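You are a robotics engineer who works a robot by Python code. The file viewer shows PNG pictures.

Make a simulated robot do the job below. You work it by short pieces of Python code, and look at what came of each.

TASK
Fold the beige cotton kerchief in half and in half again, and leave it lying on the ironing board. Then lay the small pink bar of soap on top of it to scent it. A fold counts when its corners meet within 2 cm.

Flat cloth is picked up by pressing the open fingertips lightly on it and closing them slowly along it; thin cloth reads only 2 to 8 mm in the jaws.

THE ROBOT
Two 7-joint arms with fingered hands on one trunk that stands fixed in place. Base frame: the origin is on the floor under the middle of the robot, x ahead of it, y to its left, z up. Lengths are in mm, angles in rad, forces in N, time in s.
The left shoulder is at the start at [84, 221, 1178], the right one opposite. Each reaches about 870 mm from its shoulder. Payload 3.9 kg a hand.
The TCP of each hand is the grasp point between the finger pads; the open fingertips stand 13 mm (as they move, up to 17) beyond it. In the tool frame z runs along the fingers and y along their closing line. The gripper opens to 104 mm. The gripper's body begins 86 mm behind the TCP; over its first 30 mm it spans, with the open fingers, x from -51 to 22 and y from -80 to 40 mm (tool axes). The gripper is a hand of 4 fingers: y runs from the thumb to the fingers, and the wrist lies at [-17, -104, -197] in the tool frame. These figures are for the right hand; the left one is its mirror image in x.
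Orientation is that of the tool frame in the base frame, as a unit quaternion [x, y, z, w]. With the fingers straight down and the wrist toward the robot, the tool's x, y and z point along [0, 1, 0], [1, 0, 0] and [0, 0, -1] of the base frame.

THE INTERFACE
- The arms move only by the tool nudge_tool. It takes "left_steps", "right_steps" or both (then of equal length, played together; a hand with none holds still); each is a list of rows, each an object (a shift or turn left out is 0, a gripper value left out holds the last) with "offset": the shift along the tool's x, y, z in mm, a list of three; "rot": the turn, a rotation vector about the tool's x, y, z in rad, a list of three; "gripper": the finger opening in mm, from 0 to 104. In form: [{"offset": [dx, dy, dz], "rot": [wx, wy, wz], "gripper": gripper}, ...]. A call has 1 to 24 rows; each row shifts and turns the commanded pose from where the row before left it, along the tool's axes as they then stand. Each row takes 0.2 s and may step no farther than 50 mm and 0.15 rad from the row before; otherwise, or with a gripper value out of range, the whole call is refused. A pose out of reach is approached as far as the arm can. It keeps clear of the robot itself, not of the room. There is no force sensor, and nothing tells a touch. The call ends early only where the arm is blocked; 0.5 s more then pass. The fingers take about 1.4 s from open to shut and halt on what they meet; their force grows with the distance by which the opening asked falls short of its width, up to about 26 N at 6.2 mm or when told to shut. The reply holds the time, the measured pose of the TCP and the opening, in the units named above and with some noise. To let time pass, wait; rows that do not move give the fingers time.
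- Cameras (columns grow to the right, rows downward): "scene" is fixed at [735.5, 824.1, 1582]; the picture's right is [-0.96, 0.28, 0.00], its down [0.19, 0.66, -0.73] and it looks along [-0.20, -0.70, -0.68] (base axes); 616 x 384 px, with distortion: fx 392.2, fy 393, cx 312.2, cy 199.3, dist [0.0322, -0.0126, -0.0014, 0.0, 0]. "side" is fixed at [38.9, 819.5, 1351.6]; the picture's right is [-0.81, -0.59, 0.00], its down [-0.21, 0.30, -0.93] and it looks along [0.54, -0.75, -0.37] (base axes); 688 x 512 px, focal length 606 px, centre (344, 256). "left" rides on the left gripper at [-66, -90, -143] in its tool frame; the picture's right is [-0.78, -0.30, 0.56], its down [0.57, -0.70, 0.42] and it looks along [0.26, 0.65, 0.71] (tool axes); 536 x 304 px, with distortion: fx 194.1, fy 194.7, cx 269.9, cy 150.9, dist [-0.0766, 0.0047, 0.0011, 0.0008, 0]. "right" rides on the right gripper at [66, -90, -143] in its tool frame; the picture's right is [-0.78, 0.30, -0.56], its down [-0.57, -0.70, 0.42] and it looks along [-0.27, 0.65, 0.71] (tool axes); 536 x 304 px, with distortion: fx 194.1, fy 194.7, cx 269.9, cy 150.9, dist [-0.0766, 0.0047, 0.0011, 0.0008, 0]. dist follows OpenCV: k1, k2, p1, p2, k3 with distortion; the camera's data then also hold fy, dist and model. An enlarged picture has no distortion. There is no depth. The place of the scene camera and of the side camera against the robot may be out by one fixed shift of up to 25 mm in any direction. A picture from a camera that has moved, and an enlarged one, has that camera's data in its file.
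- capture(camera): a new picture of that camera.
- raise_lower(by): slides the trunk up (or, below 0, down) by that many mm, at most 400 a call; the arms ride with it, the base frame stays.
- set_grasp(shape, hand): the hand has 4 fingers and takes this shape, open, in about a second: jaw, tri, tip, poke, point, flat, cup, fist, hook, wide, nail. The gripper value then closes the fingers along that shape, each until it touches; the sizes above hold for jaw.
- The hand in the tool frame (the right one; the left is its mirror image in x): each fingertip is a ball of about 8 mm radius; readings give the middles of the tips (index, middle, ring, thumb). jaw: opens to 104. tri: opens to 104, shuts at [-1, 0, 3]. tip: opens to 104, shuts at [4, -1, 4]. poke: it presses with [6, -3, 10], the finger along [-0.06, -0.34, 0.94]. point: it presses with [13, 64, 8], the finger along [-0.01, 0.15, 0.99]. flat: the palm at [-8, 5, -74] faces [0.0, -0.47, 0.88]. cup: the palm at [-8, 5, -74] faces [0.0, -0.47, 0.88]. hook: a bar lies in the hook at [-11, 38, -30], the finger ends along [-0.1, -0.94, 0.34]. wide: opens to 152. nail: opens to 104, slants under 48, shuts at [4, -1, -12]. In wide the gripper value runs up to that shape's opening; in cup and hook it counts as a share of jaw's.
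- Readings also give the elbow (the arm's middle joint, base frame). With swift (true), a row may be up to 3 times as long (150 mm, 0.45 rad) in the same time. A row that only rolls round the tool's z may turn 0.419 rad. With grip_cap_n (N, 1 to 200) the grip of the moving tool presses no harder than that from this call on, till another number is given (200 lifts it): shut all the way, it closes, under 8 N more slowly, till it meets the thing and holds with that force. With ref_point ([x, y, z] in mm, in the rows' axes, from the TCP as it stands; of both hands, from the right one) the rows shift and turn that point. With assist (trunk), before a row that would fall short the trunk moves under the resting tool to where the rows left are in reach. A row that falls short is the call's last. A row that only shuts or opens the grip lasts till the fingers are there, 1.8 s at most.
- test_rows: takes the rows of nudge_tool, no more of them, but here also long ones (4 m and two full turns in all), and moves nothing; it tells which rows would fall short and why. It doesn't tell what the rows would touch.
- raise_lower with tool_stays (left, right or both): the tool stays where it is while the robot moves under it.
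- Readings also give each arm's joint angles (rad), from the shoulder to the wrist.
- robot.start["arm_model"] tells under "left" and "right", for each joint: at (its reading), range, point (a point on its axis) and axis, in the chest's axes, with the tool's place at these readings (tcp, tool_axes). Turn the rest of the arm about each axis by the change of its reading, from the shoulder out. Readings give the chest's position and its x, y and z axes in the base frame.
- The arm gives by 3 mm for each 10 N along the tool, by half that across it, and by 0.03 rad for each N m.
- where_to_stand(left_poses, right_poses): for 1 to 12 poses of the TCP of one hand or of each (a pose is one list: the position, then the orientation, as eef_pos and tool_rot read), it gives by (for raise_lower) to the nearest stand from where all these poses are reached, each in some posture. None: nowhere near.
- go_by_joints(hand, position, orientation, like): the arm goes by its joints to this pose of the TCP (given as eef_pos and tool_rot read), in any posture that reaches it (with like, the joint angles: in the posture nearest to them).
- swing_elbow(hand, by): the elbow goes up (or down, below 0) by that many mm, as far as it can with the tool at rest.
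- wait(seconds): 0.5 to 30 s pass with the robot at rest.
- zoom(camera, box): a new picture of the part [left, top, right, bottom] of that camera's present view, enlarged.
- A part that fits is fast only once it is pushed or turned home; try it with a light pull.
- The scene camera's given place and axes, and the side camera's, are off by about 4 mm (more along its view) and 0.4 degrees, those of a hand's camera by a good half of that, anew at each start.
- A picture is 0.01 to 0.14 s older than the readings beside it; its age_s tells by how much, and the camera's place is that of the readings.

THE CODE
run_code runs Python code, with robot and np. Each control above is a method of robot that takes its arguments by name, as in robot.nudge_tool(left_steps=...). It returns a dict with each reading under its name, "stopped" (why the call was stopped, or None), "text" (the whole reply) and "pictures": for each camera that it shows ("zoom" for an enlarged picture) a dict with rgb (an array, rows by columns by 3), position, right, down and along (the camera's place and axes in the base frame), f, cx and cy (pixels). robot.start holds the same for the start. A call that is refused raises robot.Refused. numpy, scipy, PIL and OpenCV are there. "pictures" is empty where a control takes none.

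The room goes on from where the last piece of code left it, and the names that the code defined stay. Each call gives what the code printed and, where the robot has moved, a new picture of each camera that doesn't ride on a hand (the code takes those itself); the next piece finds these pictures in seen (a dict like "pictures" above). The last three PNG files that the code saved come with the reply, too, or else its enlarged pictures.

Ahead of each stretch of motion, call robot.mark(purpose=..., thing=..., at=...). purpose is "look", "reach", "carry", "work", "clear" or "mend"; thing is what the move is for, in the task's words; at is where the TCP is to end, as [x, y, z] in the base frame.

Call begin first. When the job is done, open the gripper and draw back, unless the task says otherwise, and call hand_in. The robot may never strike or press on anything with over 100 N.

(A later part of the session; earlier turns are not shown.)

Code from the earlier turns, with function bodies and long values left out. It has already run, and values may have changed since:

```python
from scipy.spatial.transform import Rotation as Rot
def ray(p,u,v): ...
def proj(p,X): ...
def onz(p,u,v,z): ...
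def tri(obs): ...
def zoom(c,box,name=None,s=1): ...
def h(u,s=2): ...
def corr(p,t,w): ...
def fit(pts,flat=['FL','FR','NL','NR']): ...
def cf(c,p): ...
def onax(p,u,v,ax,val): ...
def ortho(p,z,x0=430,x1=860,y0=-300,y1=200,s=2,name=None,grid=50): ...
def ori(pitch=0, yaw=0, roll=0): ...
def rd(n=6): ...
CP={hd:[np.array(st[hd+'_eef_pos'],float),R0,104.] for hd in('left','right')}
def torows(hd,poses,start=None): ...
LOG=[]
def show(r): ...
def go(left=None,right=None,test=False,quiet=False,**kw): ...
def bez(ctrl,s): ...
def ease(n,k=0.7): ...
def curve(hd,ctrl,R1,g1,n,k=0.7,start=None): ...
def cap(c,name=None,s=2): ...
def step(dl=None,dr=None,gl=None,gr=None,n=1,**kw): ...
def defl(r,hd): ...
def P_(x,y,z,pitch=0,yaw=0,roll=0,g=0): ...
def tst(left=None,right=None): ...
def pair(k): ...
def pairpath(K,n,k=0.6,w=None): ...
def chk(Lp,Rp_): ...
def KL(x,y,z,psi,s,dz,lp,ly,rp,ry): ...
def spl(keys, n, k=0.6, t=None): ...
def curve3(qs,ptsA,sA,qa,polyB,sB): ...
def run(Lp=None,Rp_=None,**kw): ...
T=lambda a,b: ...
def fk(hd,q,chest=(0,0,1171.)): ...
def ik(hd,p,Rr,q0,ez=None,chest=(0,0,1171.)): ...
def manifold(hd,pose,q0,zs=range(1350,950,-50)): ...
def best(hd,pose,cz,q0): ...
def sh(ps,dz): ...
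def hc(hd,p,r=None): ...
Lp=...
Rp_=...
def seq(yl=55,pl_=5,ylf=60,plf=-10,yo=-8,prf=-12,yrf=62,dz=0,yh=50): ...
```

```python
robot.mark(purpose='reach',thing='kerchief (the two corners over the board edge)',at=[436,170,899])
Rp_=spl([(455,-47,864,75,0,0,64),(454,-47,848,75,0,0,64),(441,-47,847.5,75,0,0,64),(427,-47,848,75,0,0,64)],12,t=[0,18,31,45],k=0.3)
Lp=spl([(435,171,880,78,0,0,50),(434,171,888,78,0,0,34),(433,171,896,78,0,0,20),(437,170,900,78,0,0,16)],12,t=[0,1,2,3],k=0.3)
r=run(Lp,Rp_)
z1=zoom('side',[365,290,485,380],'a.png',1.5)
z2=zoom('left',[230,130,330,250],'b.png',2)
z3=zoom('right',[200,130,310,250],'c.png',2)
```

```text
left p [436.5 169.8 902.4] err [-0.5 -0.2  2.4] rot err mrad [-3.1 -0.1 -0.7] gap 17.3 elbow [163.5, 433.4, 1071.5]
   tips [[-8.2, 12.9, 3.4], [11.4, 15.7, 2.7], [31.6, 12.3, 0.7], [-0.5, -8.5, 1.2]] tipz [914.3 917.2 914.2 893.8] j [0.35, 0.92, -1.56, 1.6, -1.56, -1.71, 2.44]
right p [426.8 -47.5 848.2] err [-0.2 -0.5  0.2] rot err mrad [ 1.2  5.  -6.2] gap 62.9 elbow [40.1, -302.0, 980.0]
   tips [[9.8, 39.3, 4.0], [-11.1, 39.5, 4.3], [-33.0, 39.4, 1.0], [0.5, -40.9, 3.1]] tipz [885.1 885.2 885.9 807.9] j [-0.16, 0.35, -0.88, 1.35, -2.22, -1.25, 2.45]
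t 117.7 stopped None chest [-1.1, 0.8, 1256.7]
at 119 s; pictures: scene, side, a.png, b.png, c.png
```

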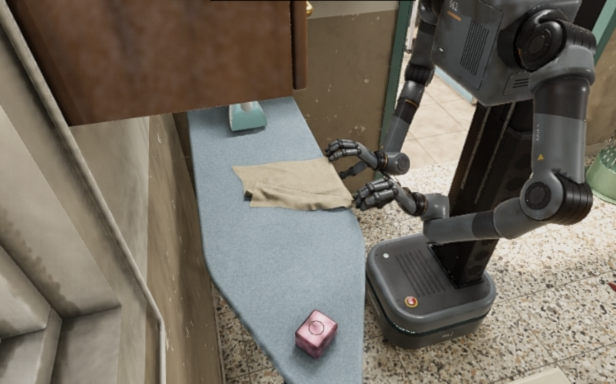

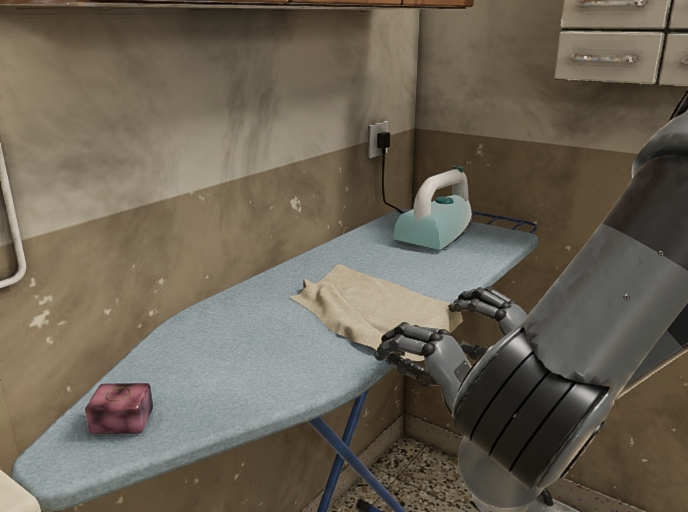

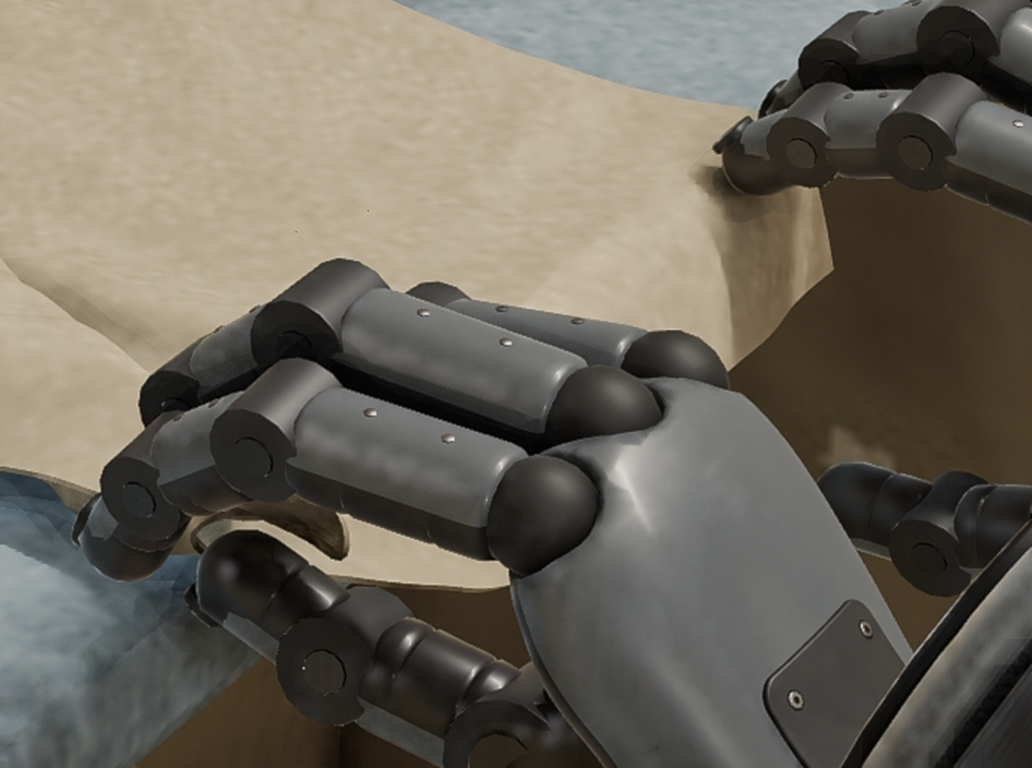

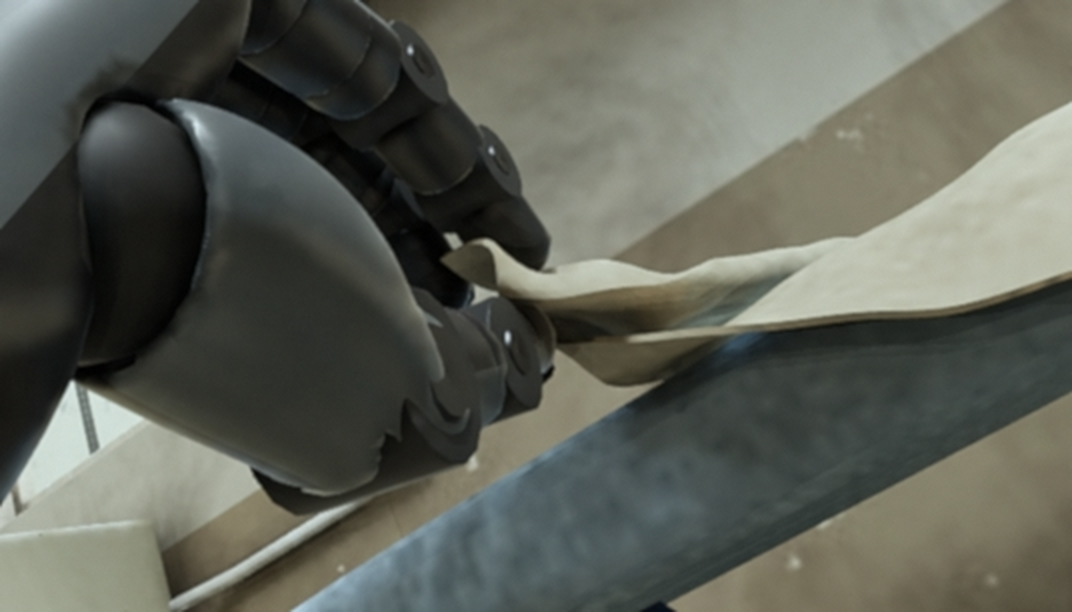

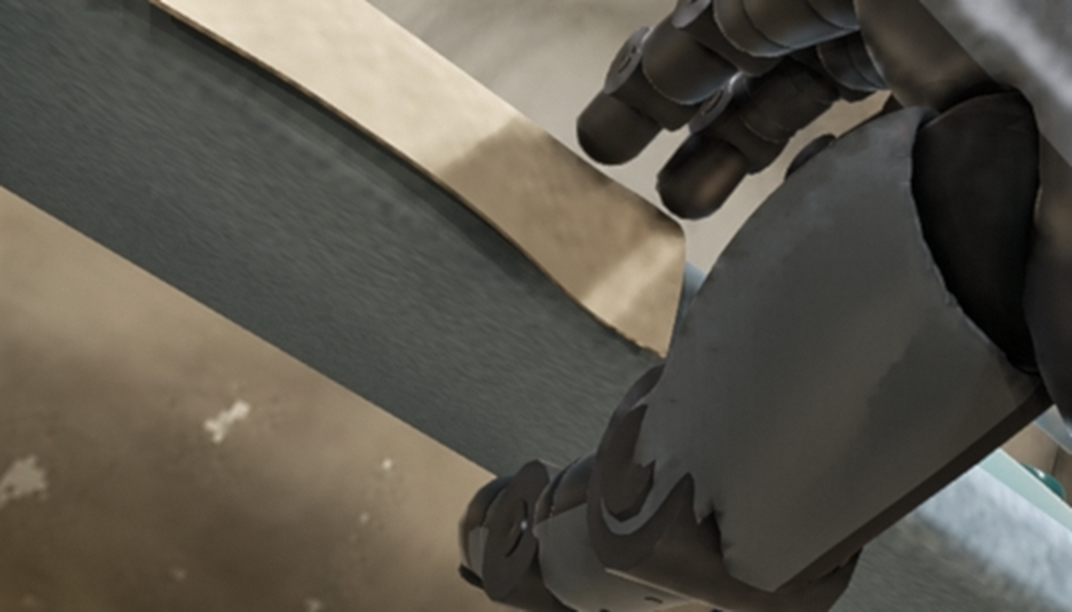

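```python
q1=cf('sd',z1);q3=hc('right',z3)
print('NL',tri([(q1,h(833,1.5),h(268,1.5)),(q3,h(664),h(358))]))
print('edge',curve3(q1,[(790,310),(760,345),(735,370)],1.5,q3,[(664,358),(620,337),(570,295),(500,235),(440,185),(350,120),(250,60),(150,0)],2))
print('bottom edge',tri([(q1,h(820,1.5),h(190,1.5)),(q3,h(683),h(290))]))
za=zoom('side',[375,340,425,378],'a.png',1.5)
zb_=zoom('scene',[335,190,375,220],'b.png',2)
zc=zoom('left',[255,165,305,205],'c.png',2)
```

```text
NL (array([436.4, -65.3, 850.5]), [1.0, 1.0])
edge [[435.9 -46.2 850.    4.3]
 [433.8 -28.4 850.5   0.7]
 [432.3 -14.1 851.8   0.4]]
bottom edge (array([441.1, -65.7, 866.4]), [1.5, 1.5])
at 119 s; pictures: a.png, b.png, c.png
```

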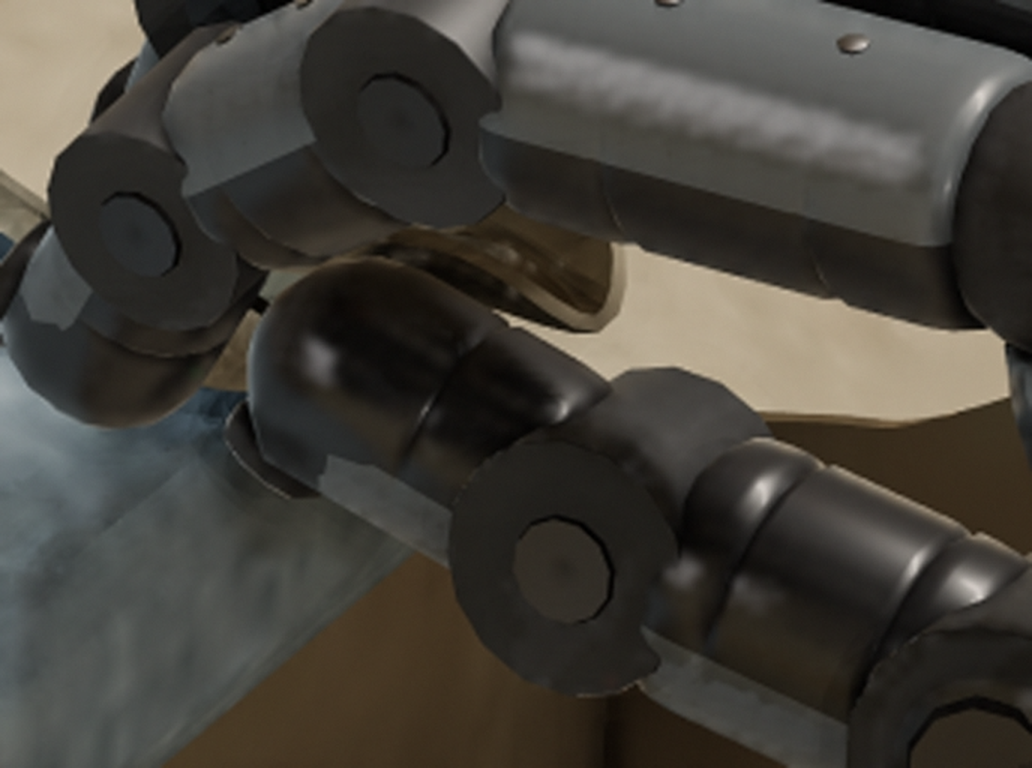

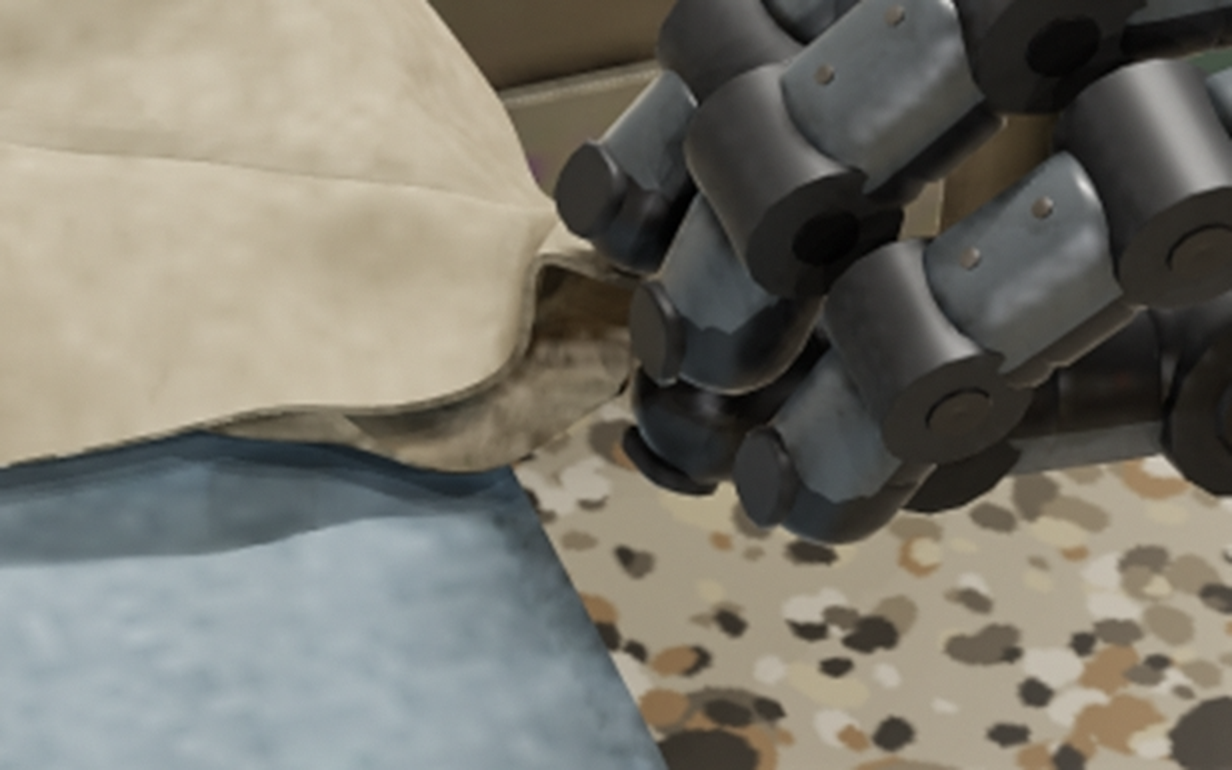

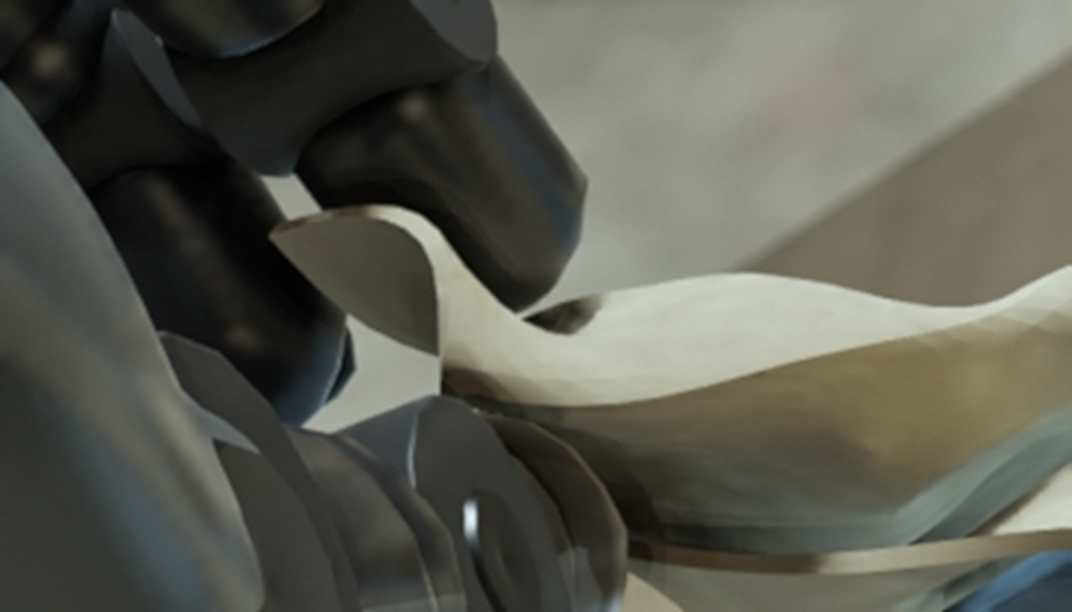

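```python
qa,qs,ql=cf('sd',za),cf('sc',zb_),hc('left',zc)
r=LOG[-1];tw=np.array(r['left_eef_pos'])+Rot.from_quat(r['left_tool_rot']).apply(r['left_fingertips']);print(tw)
print((proj(qa,tw)+.5)*1.5,(proj(qs,tw)+.5)*2,(proj(ql,tw)+.5)*2)
def along(q,u,v,s,others,ax,vals):
    for val in vals:
        X_=onax(q,h(u,s),h(v,s),ax,val);print(X_,[((proj(o,X_)[0]+.5)*so).round() for o,so in others])
print('corner ray');along(ql,270,235,2,[(qa,1.5),(qs,2)],0,[410,415,420,425,430,435])
print('crease ray');along(ql,438,290,2,[(qa,1.5),(qs,2)],0,[405,410,415,420,425,430])
print('scene bend ray');along(qs,538,260,2,[(qa,1.5),(ql,2)],2,[890,895,900,905,910])
print('scene bend2 ray');along(qs,510,372,2,[(qa,1.5),(ql,2)],2,[885,890,895,900,905])
```

```text
[[442.5 161.6 914.3]
 [442.4 181.2 917.2]
 [439.8 201.4 914.2]
 [435.9 169.3 893.8]]
[[343.   23.2]
 [197.  101.8]
 [ 70.8 272. ]
 [358.  348.5]] [[628.4 185.9]
 [705.1 297.8]
 [806.8 456.4]
 [703.7 377.8]] [[471.2 154.4]
 [223.6 276.1]
 [ -8.  465.6]
 [464.5 487.8]]
corner ray
[410.  162.5 903.2] [array([730., 303.]), array([933., 212.])]
[415.  164.7 905.4] [array([653., 267.]), array([896., 220.])]
[420.  167.  907.7] [array([576., 231.]), array([859., 228.])]
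[425.  169.2 909.9] [array([499., 195.]), array([822., 236.])]
[430.  171.4 912.1] [array([422., 159.]), array([784., 244.])]
[435.  173.6 914.4] [array([345., 123.]), array([746., 252.])]
crease ray
[405.  153.2 893.3] [array([853., 392.]), array([935., 214.])]
[410.  155.2 895.2] [array([778., 358.]), array([897., 223.])]
[415.  157.1 897.2] [array([703., 324.]), array([859., 231.])]
[420.  159.  899.1] [array([629., 290.]), array([821., 239.])]
[425. 161. 901.] [array([554., 257.]), array([783., 247.])]
[430.  162.9 903. ] [array([480., 223.]), array([744., 255.])]
scene bend ray
[443.8 145.3 890. ] [array([437., 221.]), array([866., 351.])]
[446.  150.2 895. ] [array([377., 180.]), array([774., 326.])]
[448.2 155.1 900. ] [array([317., 139.]), array([687., 303.])]
[450.5 160.  905. ] [array([256.,  97.]), array([605., 281.])]
[452.7 165.  910. ] [array([195.,  54.]), array([528., 260.])]
scene bend2 ray
[450.  154.9 885. ] [array([293., 311.]), array([813., 513.])]
[452.2 159.7 890. ] [array([234., 270.]), array([726., 483.])]
[454.3 164.5 895. ] [array([175., 228.]), array([643., 455.])]
[456.5 169.3 900. ] [array([115., 186.]), array([566., 428.])]
[458.6 174.1 905. ] [array([ 54., 144.]), array([492., 403.])]
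at 119 s; pictures: none, as the robot has not moved
```

```python
Rp_=spl([(427,-47,848,75,0,0,64),(440,-47,860,75,0,0,60),(450,-47,872,75,0,0,50),(434,-47,884,75,0,0,32),(432,-47,889,75,0,0,18)],14,t=[0,1,2.2,4,5],k=0.3)
print(np.array([np.r_[b[0]+b[1].apply([0,-b[2]/2-9,3]),b[0]+b[1].apply([0,b[2]/2+8,4]),b[2]] for b in Rp_]))
r=run(None,Rp_)
z1=zoom('side',[425,285,495,340],'a.png',1.5)
z3=zoom('right',[220,140,300,230],'c.png',2)
```

```text
[[423.3 -47.  811.1 445.2 -47.  889.1  64. ]
 [427.5 -47.  814.9 449.4 -47.  892.8  64. ]
 [432.  -47.  820.6 453.  -47.  895.1  60.4]
 [436.  -47.  824.6 457.  -47.  899.1  60.4]
 [440.8 -47.  831.4 460.4 -47.  900.5  54.8]
 [443.8 -47.  837.  462.4 -47.  902.4  51. ]
 [443.4 -47.  842.  461.  -47.  903.9  47.3]
 [440.  -47.  846.8 456.6 -47.  905.   43.5]
 [435.5 -47.  851.4 451.1 -47.  905.7  39.5]
 [431.8 -47.  855.7 446.3 -47.  906.1  35.4]
 [430.3 -47.  859.9 443.7 -47.  906.1  31.1]
 [429.9 -47.  863.9 442.2 -47.  905.8  26.6]
 [429.9 -47.  867.6 441.  -47.  905.1  22.1]
 [430.2 -47.  870.8 440.3 -47.  904.4  18. ]]
left p [436.4 169.8 902.2] err [-0.6 -0.2  2.2] rot err mrad [-3.1 -0.1 -0.7] gap 9.5 elbow [165.7, 433.1, 1073.5]
   tips [[-7.4, 11.8, 4.4], [11.0, 13.0, 4.0], [30.1, 6.3, -0.2], [0.3, -12.3, 2.5]] tipz [912.9 914.1 908.3 889.6] j [0.35, 0.92, -1.56, 1.6, -1.56, -1.71, 2.44]
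right p [432.4 -47.2 890.6] err [ 0.4 -0.2  1.6] rot err mrad [ 1.2  5.  -6.2] gap 19.7 elbow [34.2, -314.4, 983.3]
   tips [[8.4, 11.8, 1.4], [-10.6, 16.1, 3.2], [-31.4, 14.0, -0.2], [1.0, -8.4, -0.1]] tipz [901.6 905.3 904.1 882.5] j [-0.18, 0.4, -0.88, 1.52, -2.18, -1.17, 2.36]
t 121.9 stopped None chest [-0.9, 0.8, 1256.7]
at 123 s; pictures: scene, side, a.png, c.png
```

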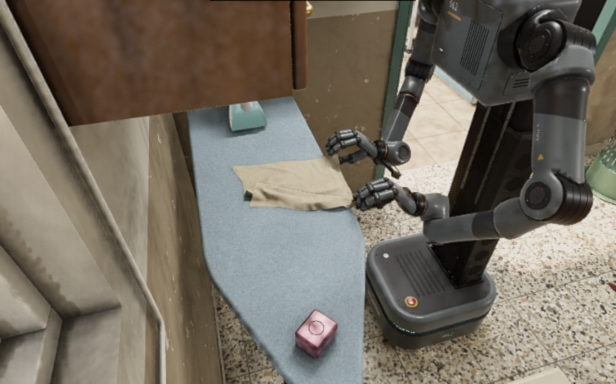

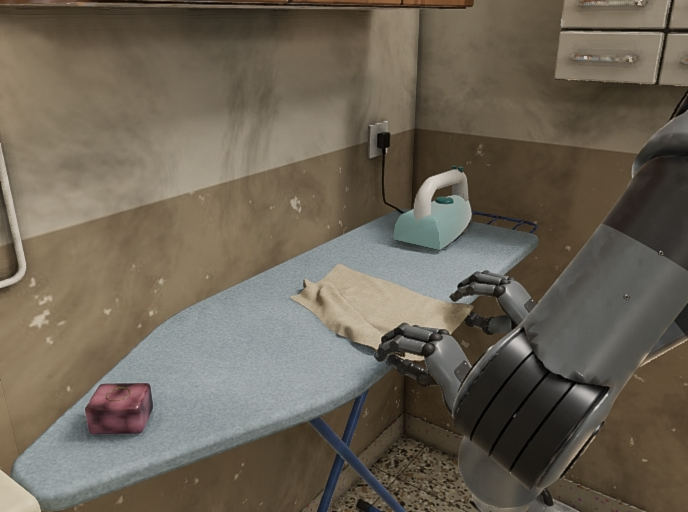

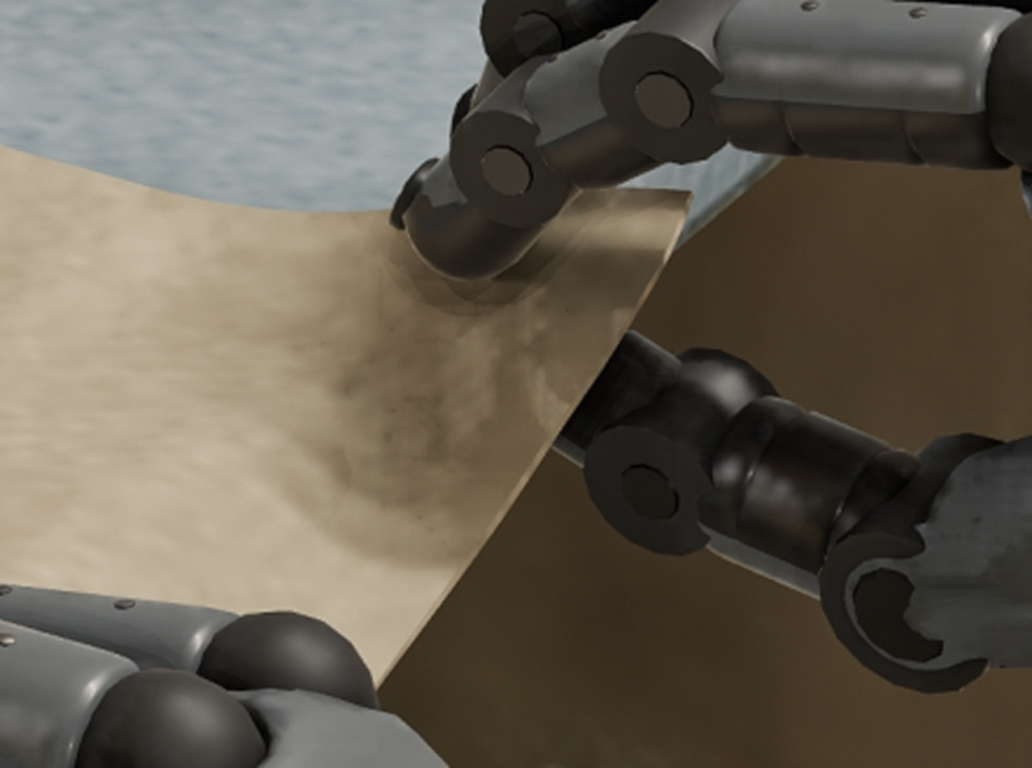

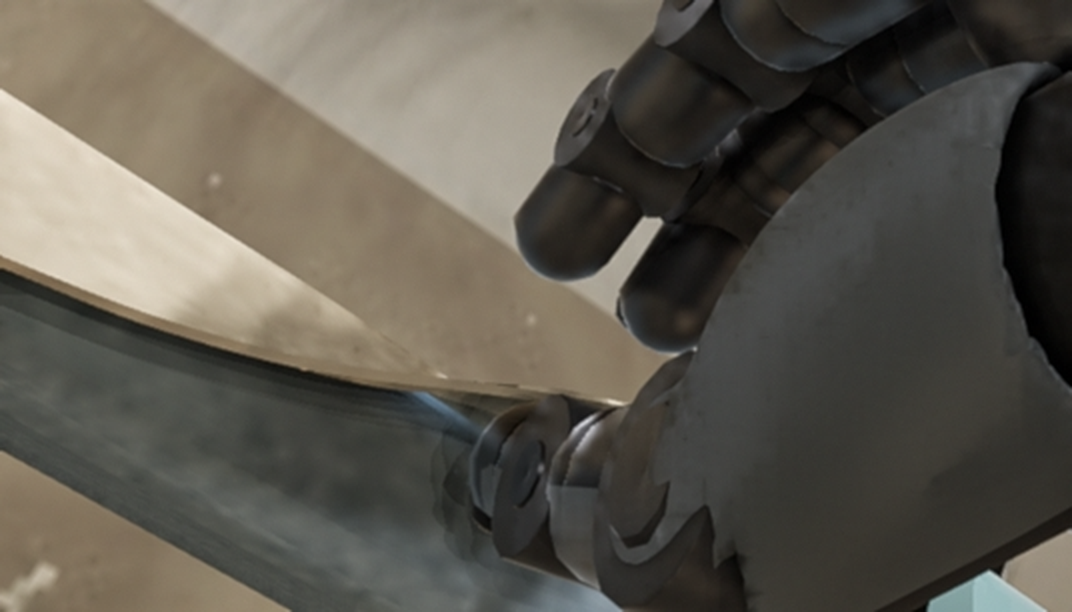

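```python
robot.mark(purpose='work',thing='pinch the two corners of the kerchief and stretch the edge',at=[433,-97,893])
pl,Rl,_=CP['left'];pr,Rr,_=CP['right']
Lp=[(pl+[0,-2,0],Rl,16),(pl+[0,-3,0],Rl,10),(pl+[0,-3,0],Rl,5)]+[(pl+[0,-3,0],Rl,0)]*4
Rp_=[(pr,Rr,12),(pr,Rr,6)]+[(pr,Rr,0)]*5
r=run(Lp,Rp_)
za=zoom('left',[245,155,315,215],'a.png',2)
r=run(curve('left',[(437,175,900)],Rl,0,7),curve('right',[(434,-88,894)],Rr,0,7))
zb_=zoom('left',[245,135,345,215],'b.png',2)
zc=zoom('scene',[300,140,400,225],'c.png',2)
```

```text
left p [436.2 167.  900.6] err [-0.8  0.   0.6] rot err mrad [-3.1 -0.1 -0.7] gap 2.2 elbow [162.1, 431.1, 1071.8]
   tips [[-7.9, 9.8, 3.9], [10.3, 5.0, 1.8], [29.7, 4.5, -0.3], [2.3, -1.1, 0.0]] tipz [909.4 905.1 905.  899.5] j [0.35, 0.91, -1.56, 1.6, -1.56, -1.7, 2.44]
right p [432.4 -47.2 890.7] err [ 0.4 -0.2  1.7] rot err mrad [ 1.7  1.1 -2.2] gap 0.0 elbow [34.2, -314.4, 983.3]
   tips [[6.6, 4.3, 5.0], [-12.1, 3.3, 4.1], [-29.0, 1.2, 0.6], [-0.4, -7.2, 2.8]] tipz [893.6 892.8 891.7 883. ] j [-0.18, 0.4, -0.88, 1.52, -2.18, -1.17, 2.36]
t 124.6 stopped None chest [-0.9, 0.8, 1256.7]
left p [435.2 170.9 901.2] err [-1.8 -4.1  1.2] rot err mrad [-7.   3.  -9.3] gap 0.3 elbow [163.5, 429.5, 1071.1]
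   tips [[-7.9, 9.8, 3.9], [11.3, 6.0, 3.3], [30.1, 2.9, -0.2], [2.3, -1.1, 0.0]] tipz [910.  906.3 903.9 900.1] j [0.35, 0.92, -1.56, 1.61, -1.56, -1.7, 2.45]
right p [434.6 -82.6 896.3] err [0.6 5.4 2.3] rot err mrad [4.7 7.  5.4] gap 0.0 elbow [25.4, -340.5, 995.2]
   tips [[6.6, 4.3, 5.0], [-12.1, 3.3, 4.1], [-29.0, 1.2, 0.6], [-0.4, -7.2, 2.8]] tipz [899.1 898.3 897.2 888.6] j [-0.21, 0.5, -0.83, 1.59, -2.15, -1.15, 2.41]
t 126.9 stopped None chest [-0.9, 0.8, 1256.2]
at 127 s; pictures: scene, side, a.png, b.png, c.png
```

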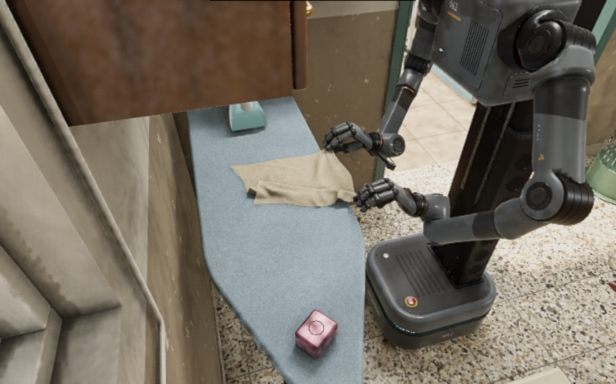

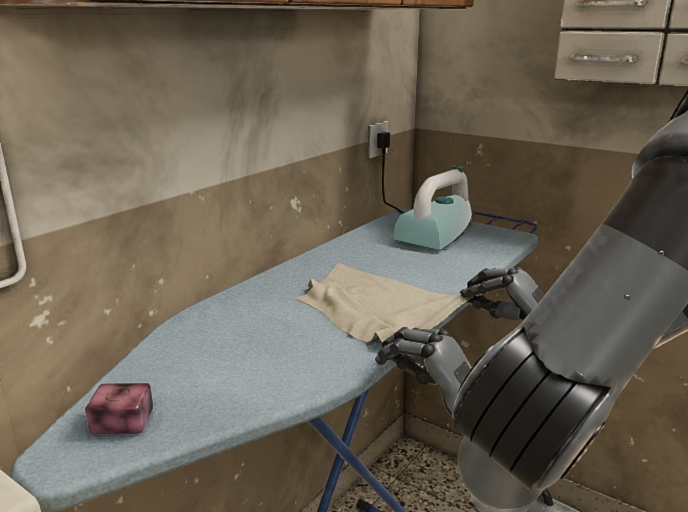

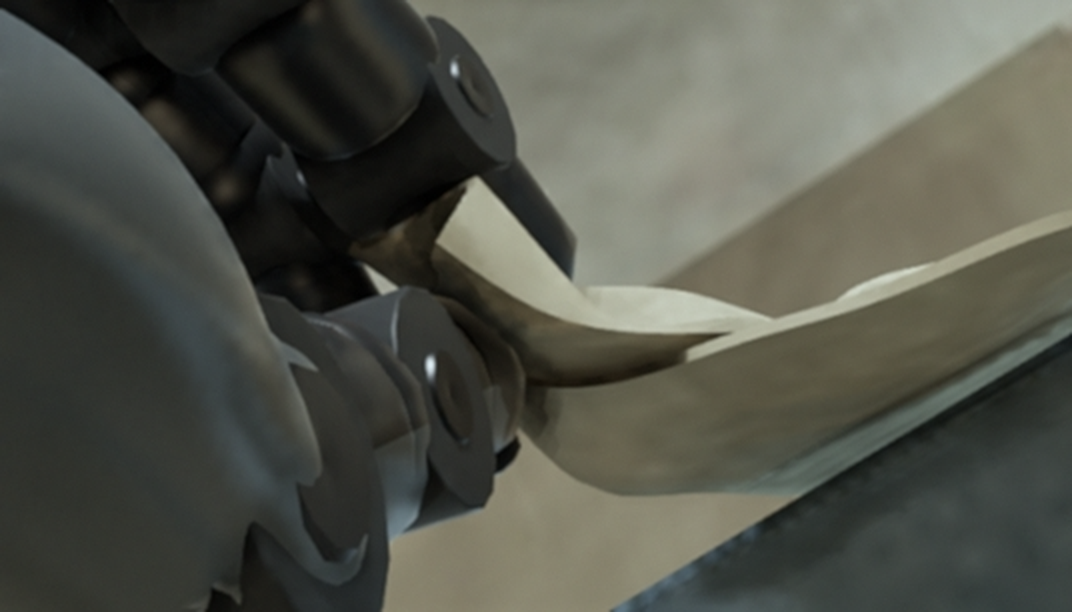

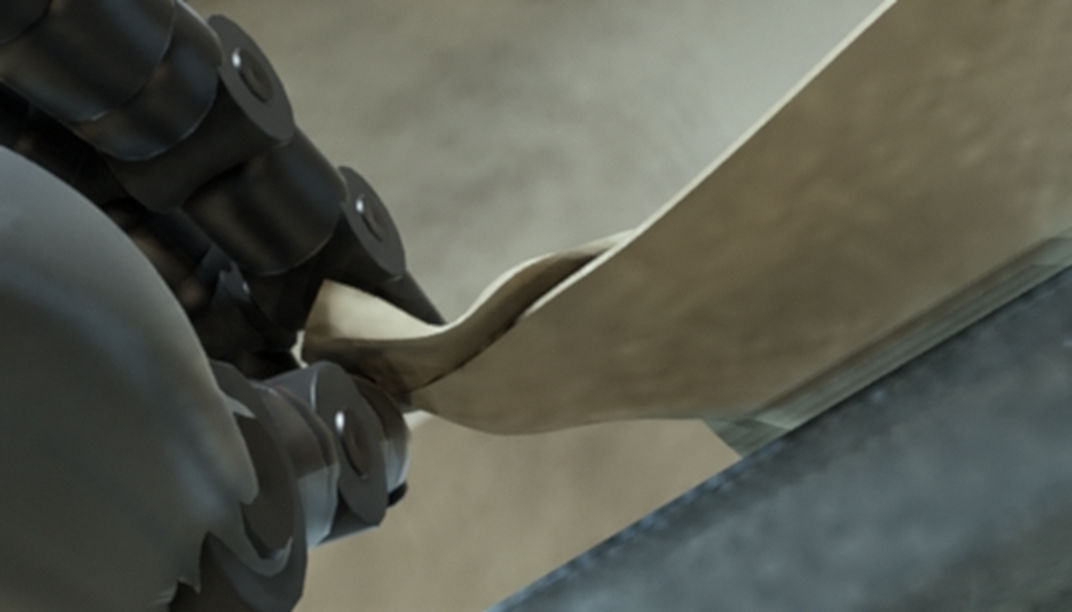

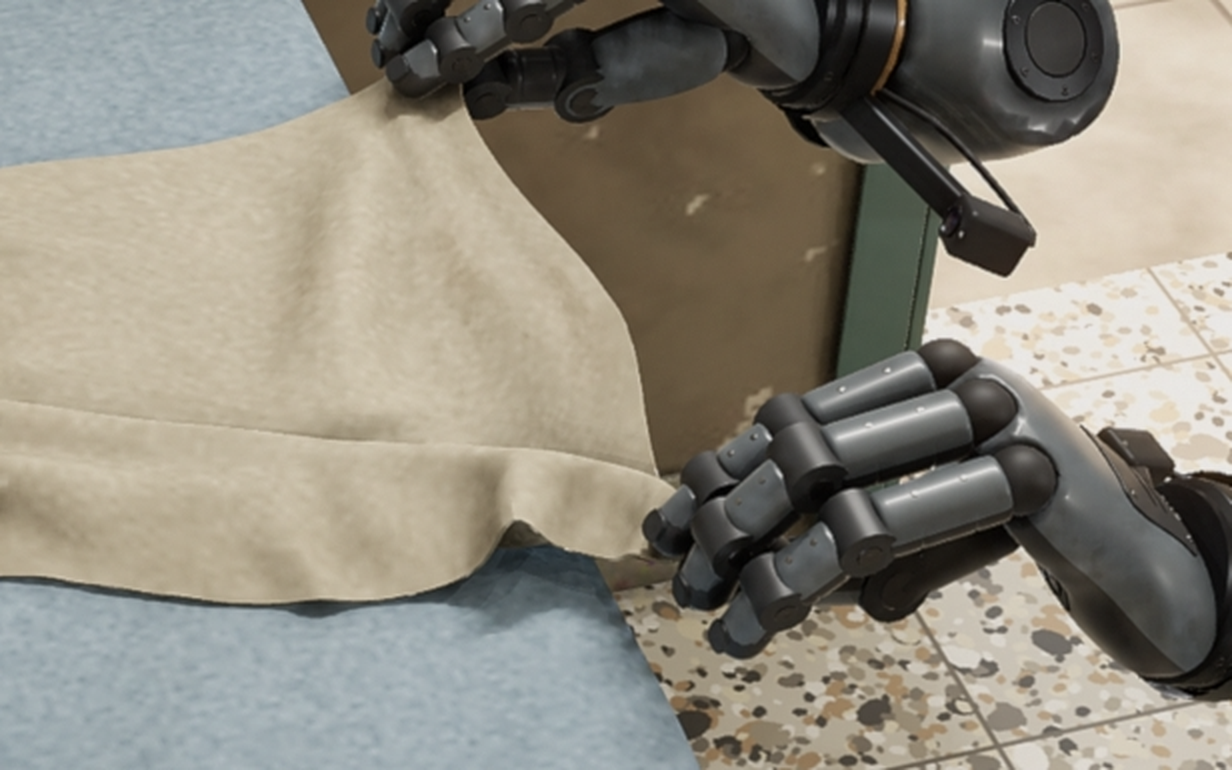

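```python
r=run([(np.array([437,172,900.]),Rl,0),(np.array([437,170,900.]),Rl,0)],[(np.array([434,-84,894.]),Rr,0),(np.array([434,-81,894.]),Rr,0)])
za=zoom('side',[372,330,432,378],'a.png',1.5)
zb_=zoom('scene',[330,185,375,215],'b.png',2)
zc=zoom('left',[250,160,310,210],'c.png',2)
```

```text
left p [435.3 167.4 901.3] err [-1.7 -2.6  1.3] rot err mrad [-5.3 -0.1 -2.5] gap 0.3 elbow [165.4, 428.9, 1072.9]
   tips [[-7.9, 9.8, 3.9], [11.3, 6.0, 3.3], [30.1, 2.9, -0.2], [2.3, -1.1, 0.0]] tipz [910.1 906.4 904.  900.2] j [0.35, 0.92, -1.56, 1.61, -1.56, -1.7, 2.44]
right p [433.5 -79.2 897. ] err [-0.5  1.8  3. ] rot err mrad [4.2 3.  1.5] gap 0.0 elbow [27.1, -339.5, 997.2]
   tips [[6.6, 4.3, 5.0], [-12.1, 3.3, 4.1], [-29.0, 1.2, 0.6], [-0.4, -7.2, 2.8]] tipz [899.9 899.1 897.9 889.3] j [-0.21, 0.49, -0.84, 1.58, -2.16, -1.15, 2.4]
t 128.1 stopped None chest [-0.9, 0.8, 1256.2]
at 129 s; pictures: scene, side, a.png, b.png, c.png
```

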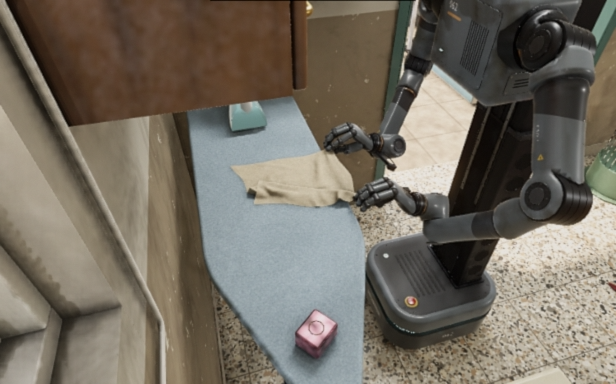

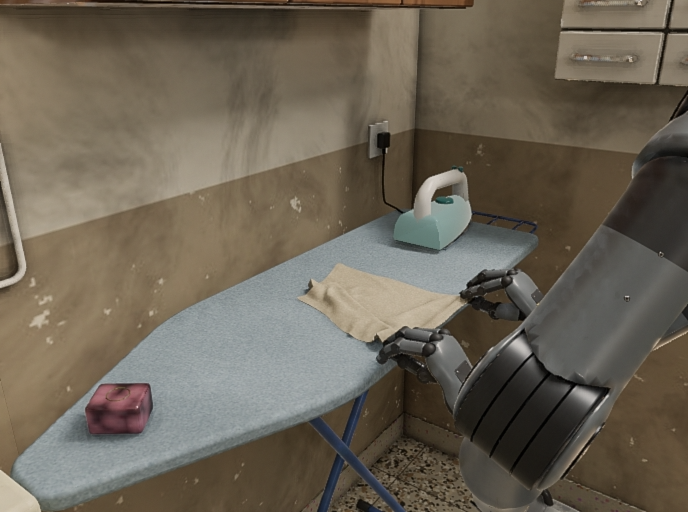

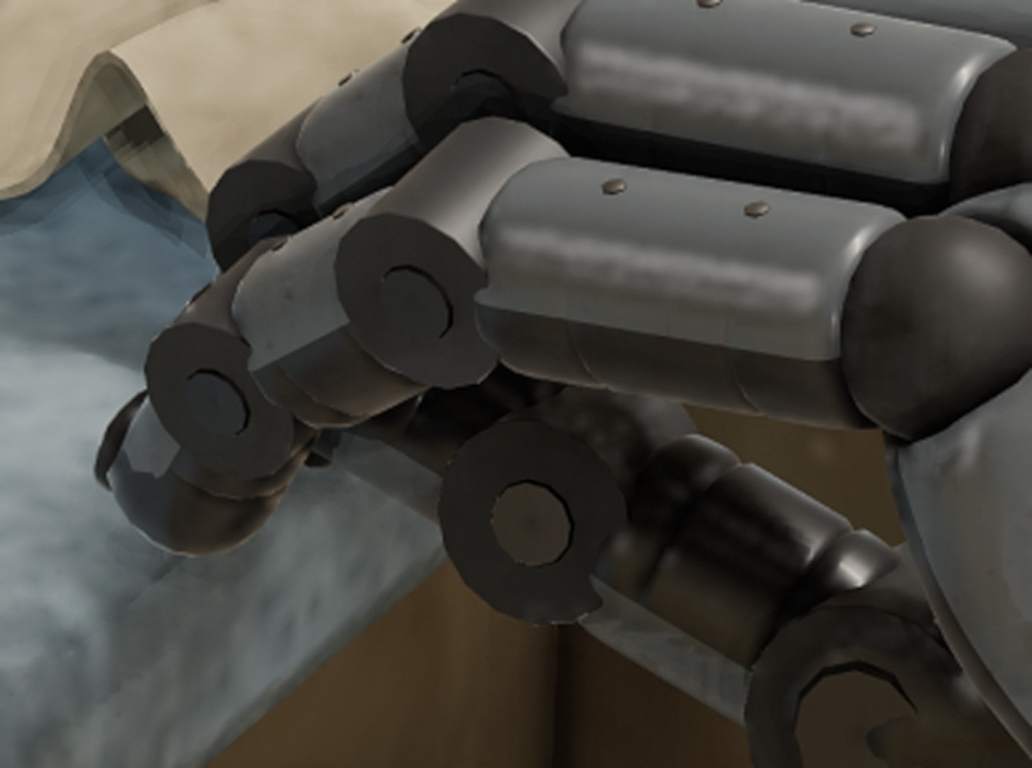

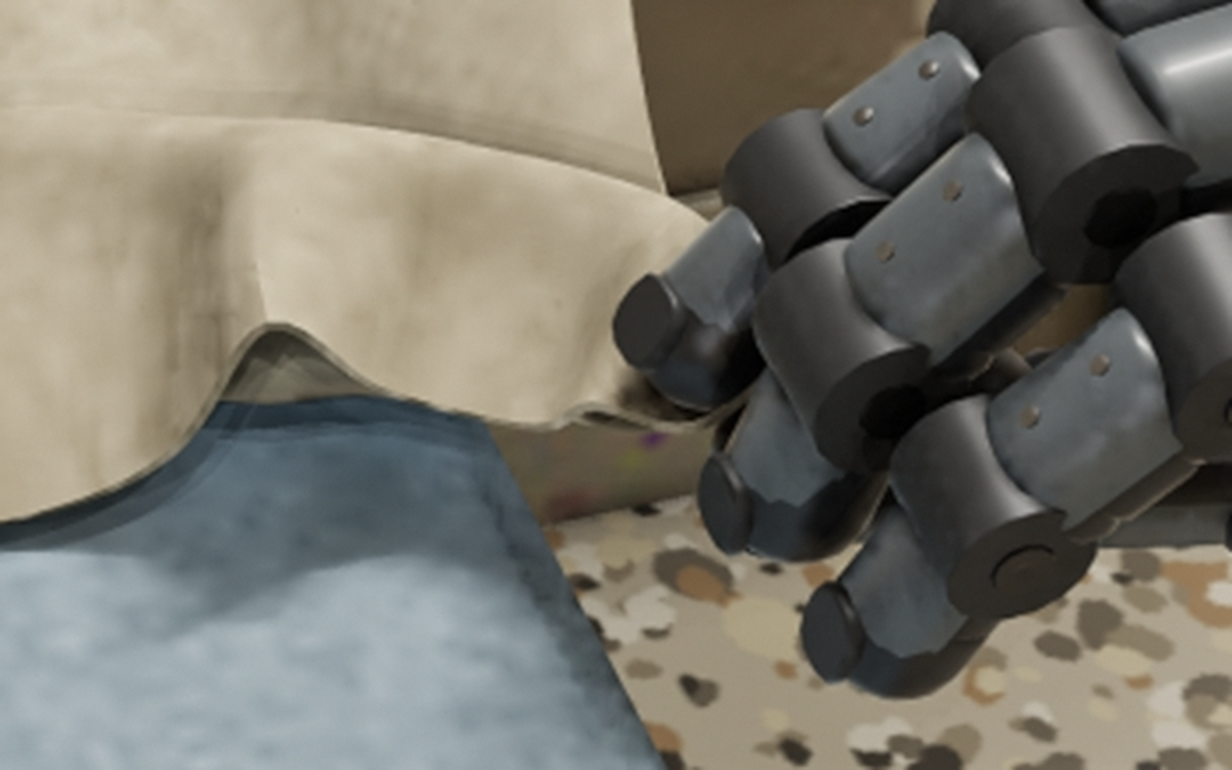

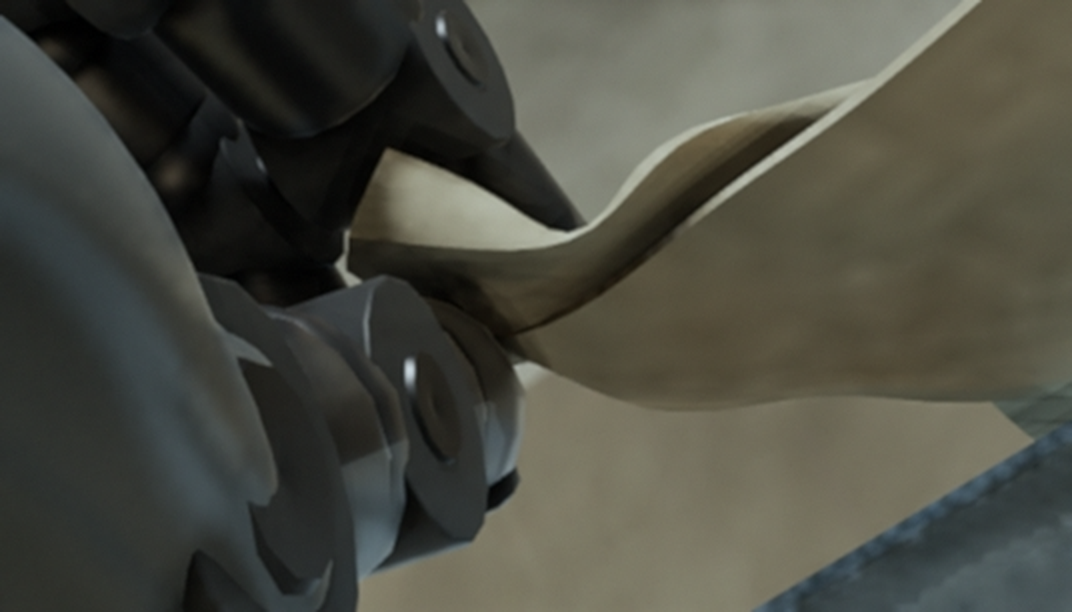

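```python
robot.mark(purpose='mend',thing='pull the pleat out of the left corner of the kerchief',at=[433,190,901])
Lp=[(np.array([437,169,900.]),Rl,0)]*3+[(np.array([437-0.5*i,169+2.0*i,900.]),Rl,0) for i in range(1,8)]
r=run(Lp,None,grip_cap_n=1.5)
zb_=zoom('scene',[325,180,375,215],'b.png',2)
zc=zoom('left',[245,145,335,215],'c.png',2)
```

```text
left p [433.2 182.  901.7] err [-0.3 -1.   1.7] rot err mrad [-3.1 -0.1 -0.7] gap 0.3 elbow [156.7, 435.4, 1078.7]
   tips [[-6.8, 8.4, 3.8], [11.3, 6.0, 3.3], [30.1, 1.8, -0.5], [-0.3, -5.7, 3.0]] tipz [909.1 906.8 903.5 895.5] j [0.34, 0.95, -1.56, 1.61, -1.57, -1.71, 2.46]
right p [435.1 -80.8 894.8] err [1.1 0.2 0.8] rot err mrad [ 1.5  0.8 -4.2] gap 0.0 elbow [24.9, -340.7, 997.0]
   tips [[6.9, 4.0, 5.1], [-12.1, 3.3, 4.1], [-29.0, 1.2, 0.6], [-1.0, -5.8, 2.7]] tipz [897.3 896.9 895.8 888.5] j [-0.21, 0.49, -0.84, 1.58, -2.15, -1.16, 2.4]
t 131.6 stopped None chest [-0.9, 0.8, 1256.2]
at 132 s; pictures: scene, side, b.png, c.png
```

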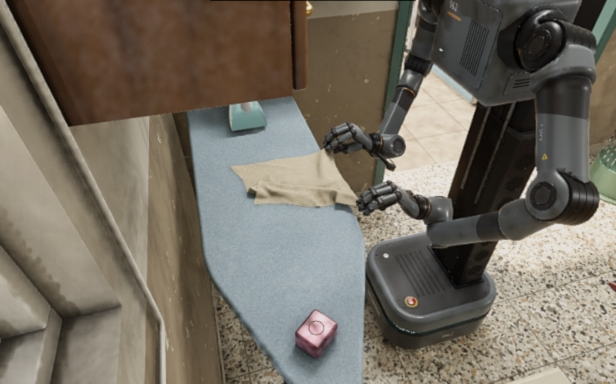

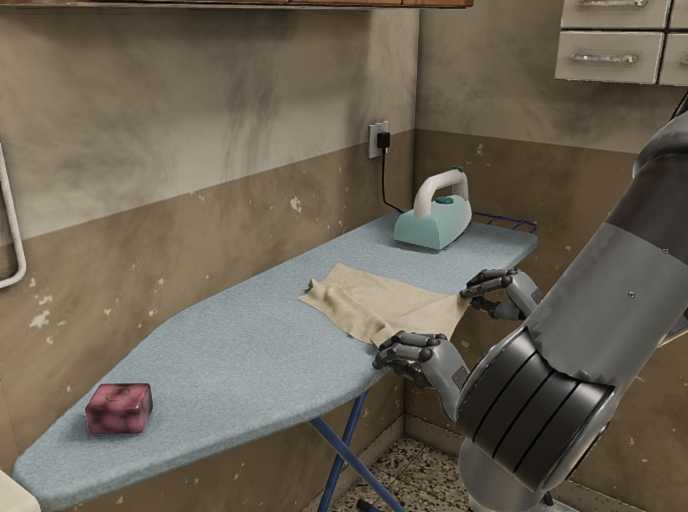

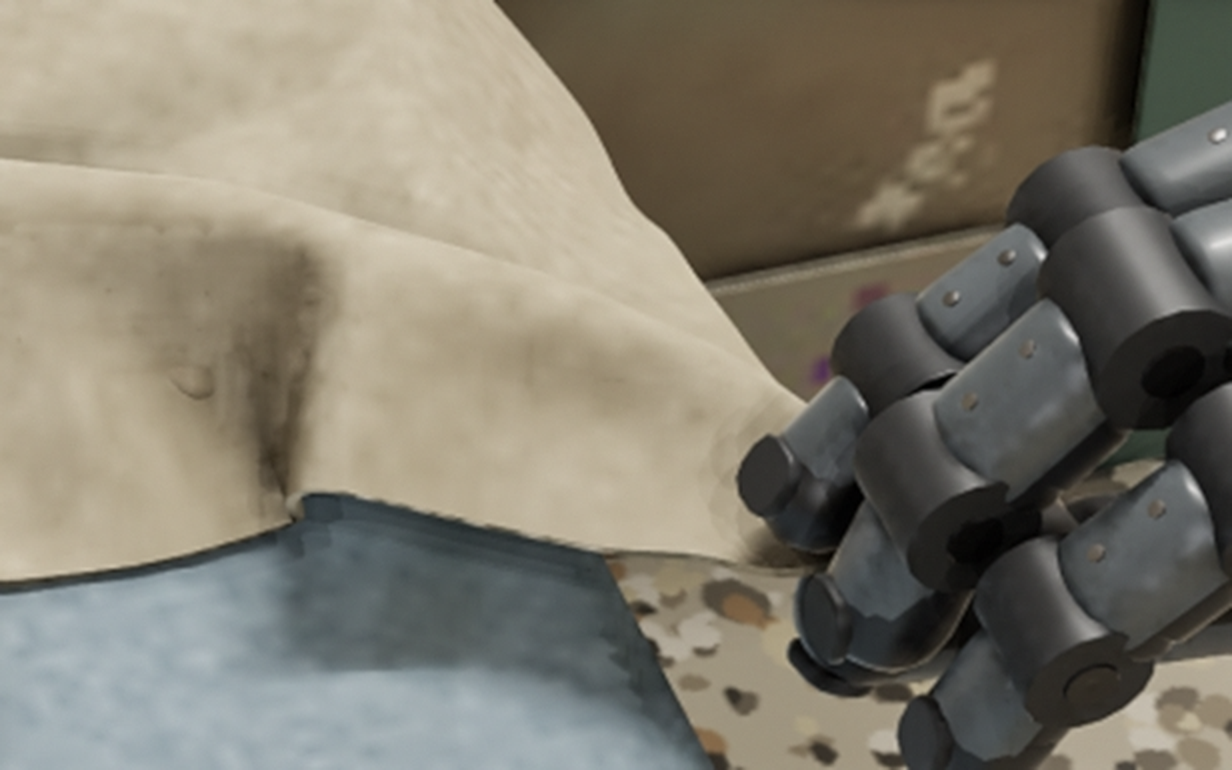

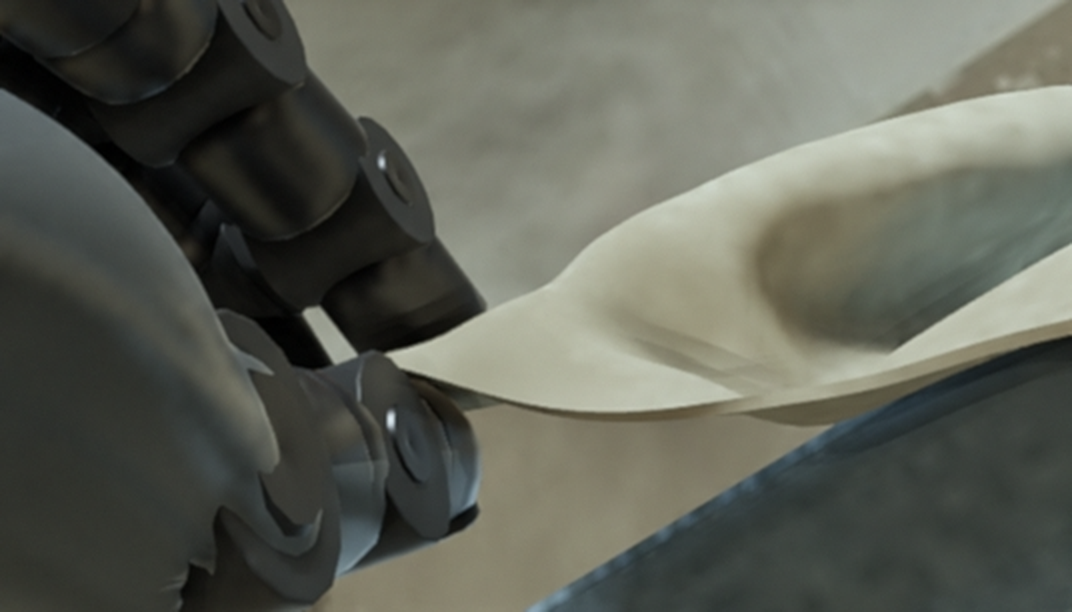

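```python
import inspect
print(CP)
a=cap('left','a.png'); b=cap('right','b.png'); c=zoom('side',[250,200,530,400],'c.png',1.5)
```

```text
{'left': [array([433.5, 183. , 900. ]), Rotation.from_matrix(array([[ 0. ,  0.2,  1. ],
                            [ 1. ,  0. ,  0. ],
                            [ 0. ,  1. , -0.2]])), 0], 'right': [array([434., -81., 894.]), Rotation.from_matrix(array([[ 0. ,  0.3,  1. ],
                            [ 1. ,  0. ,  0. ],
                            [ 0. ,  1. , -0.3]])), 0]}
at 137 s; pictures: a.png, b.png, c.png
```

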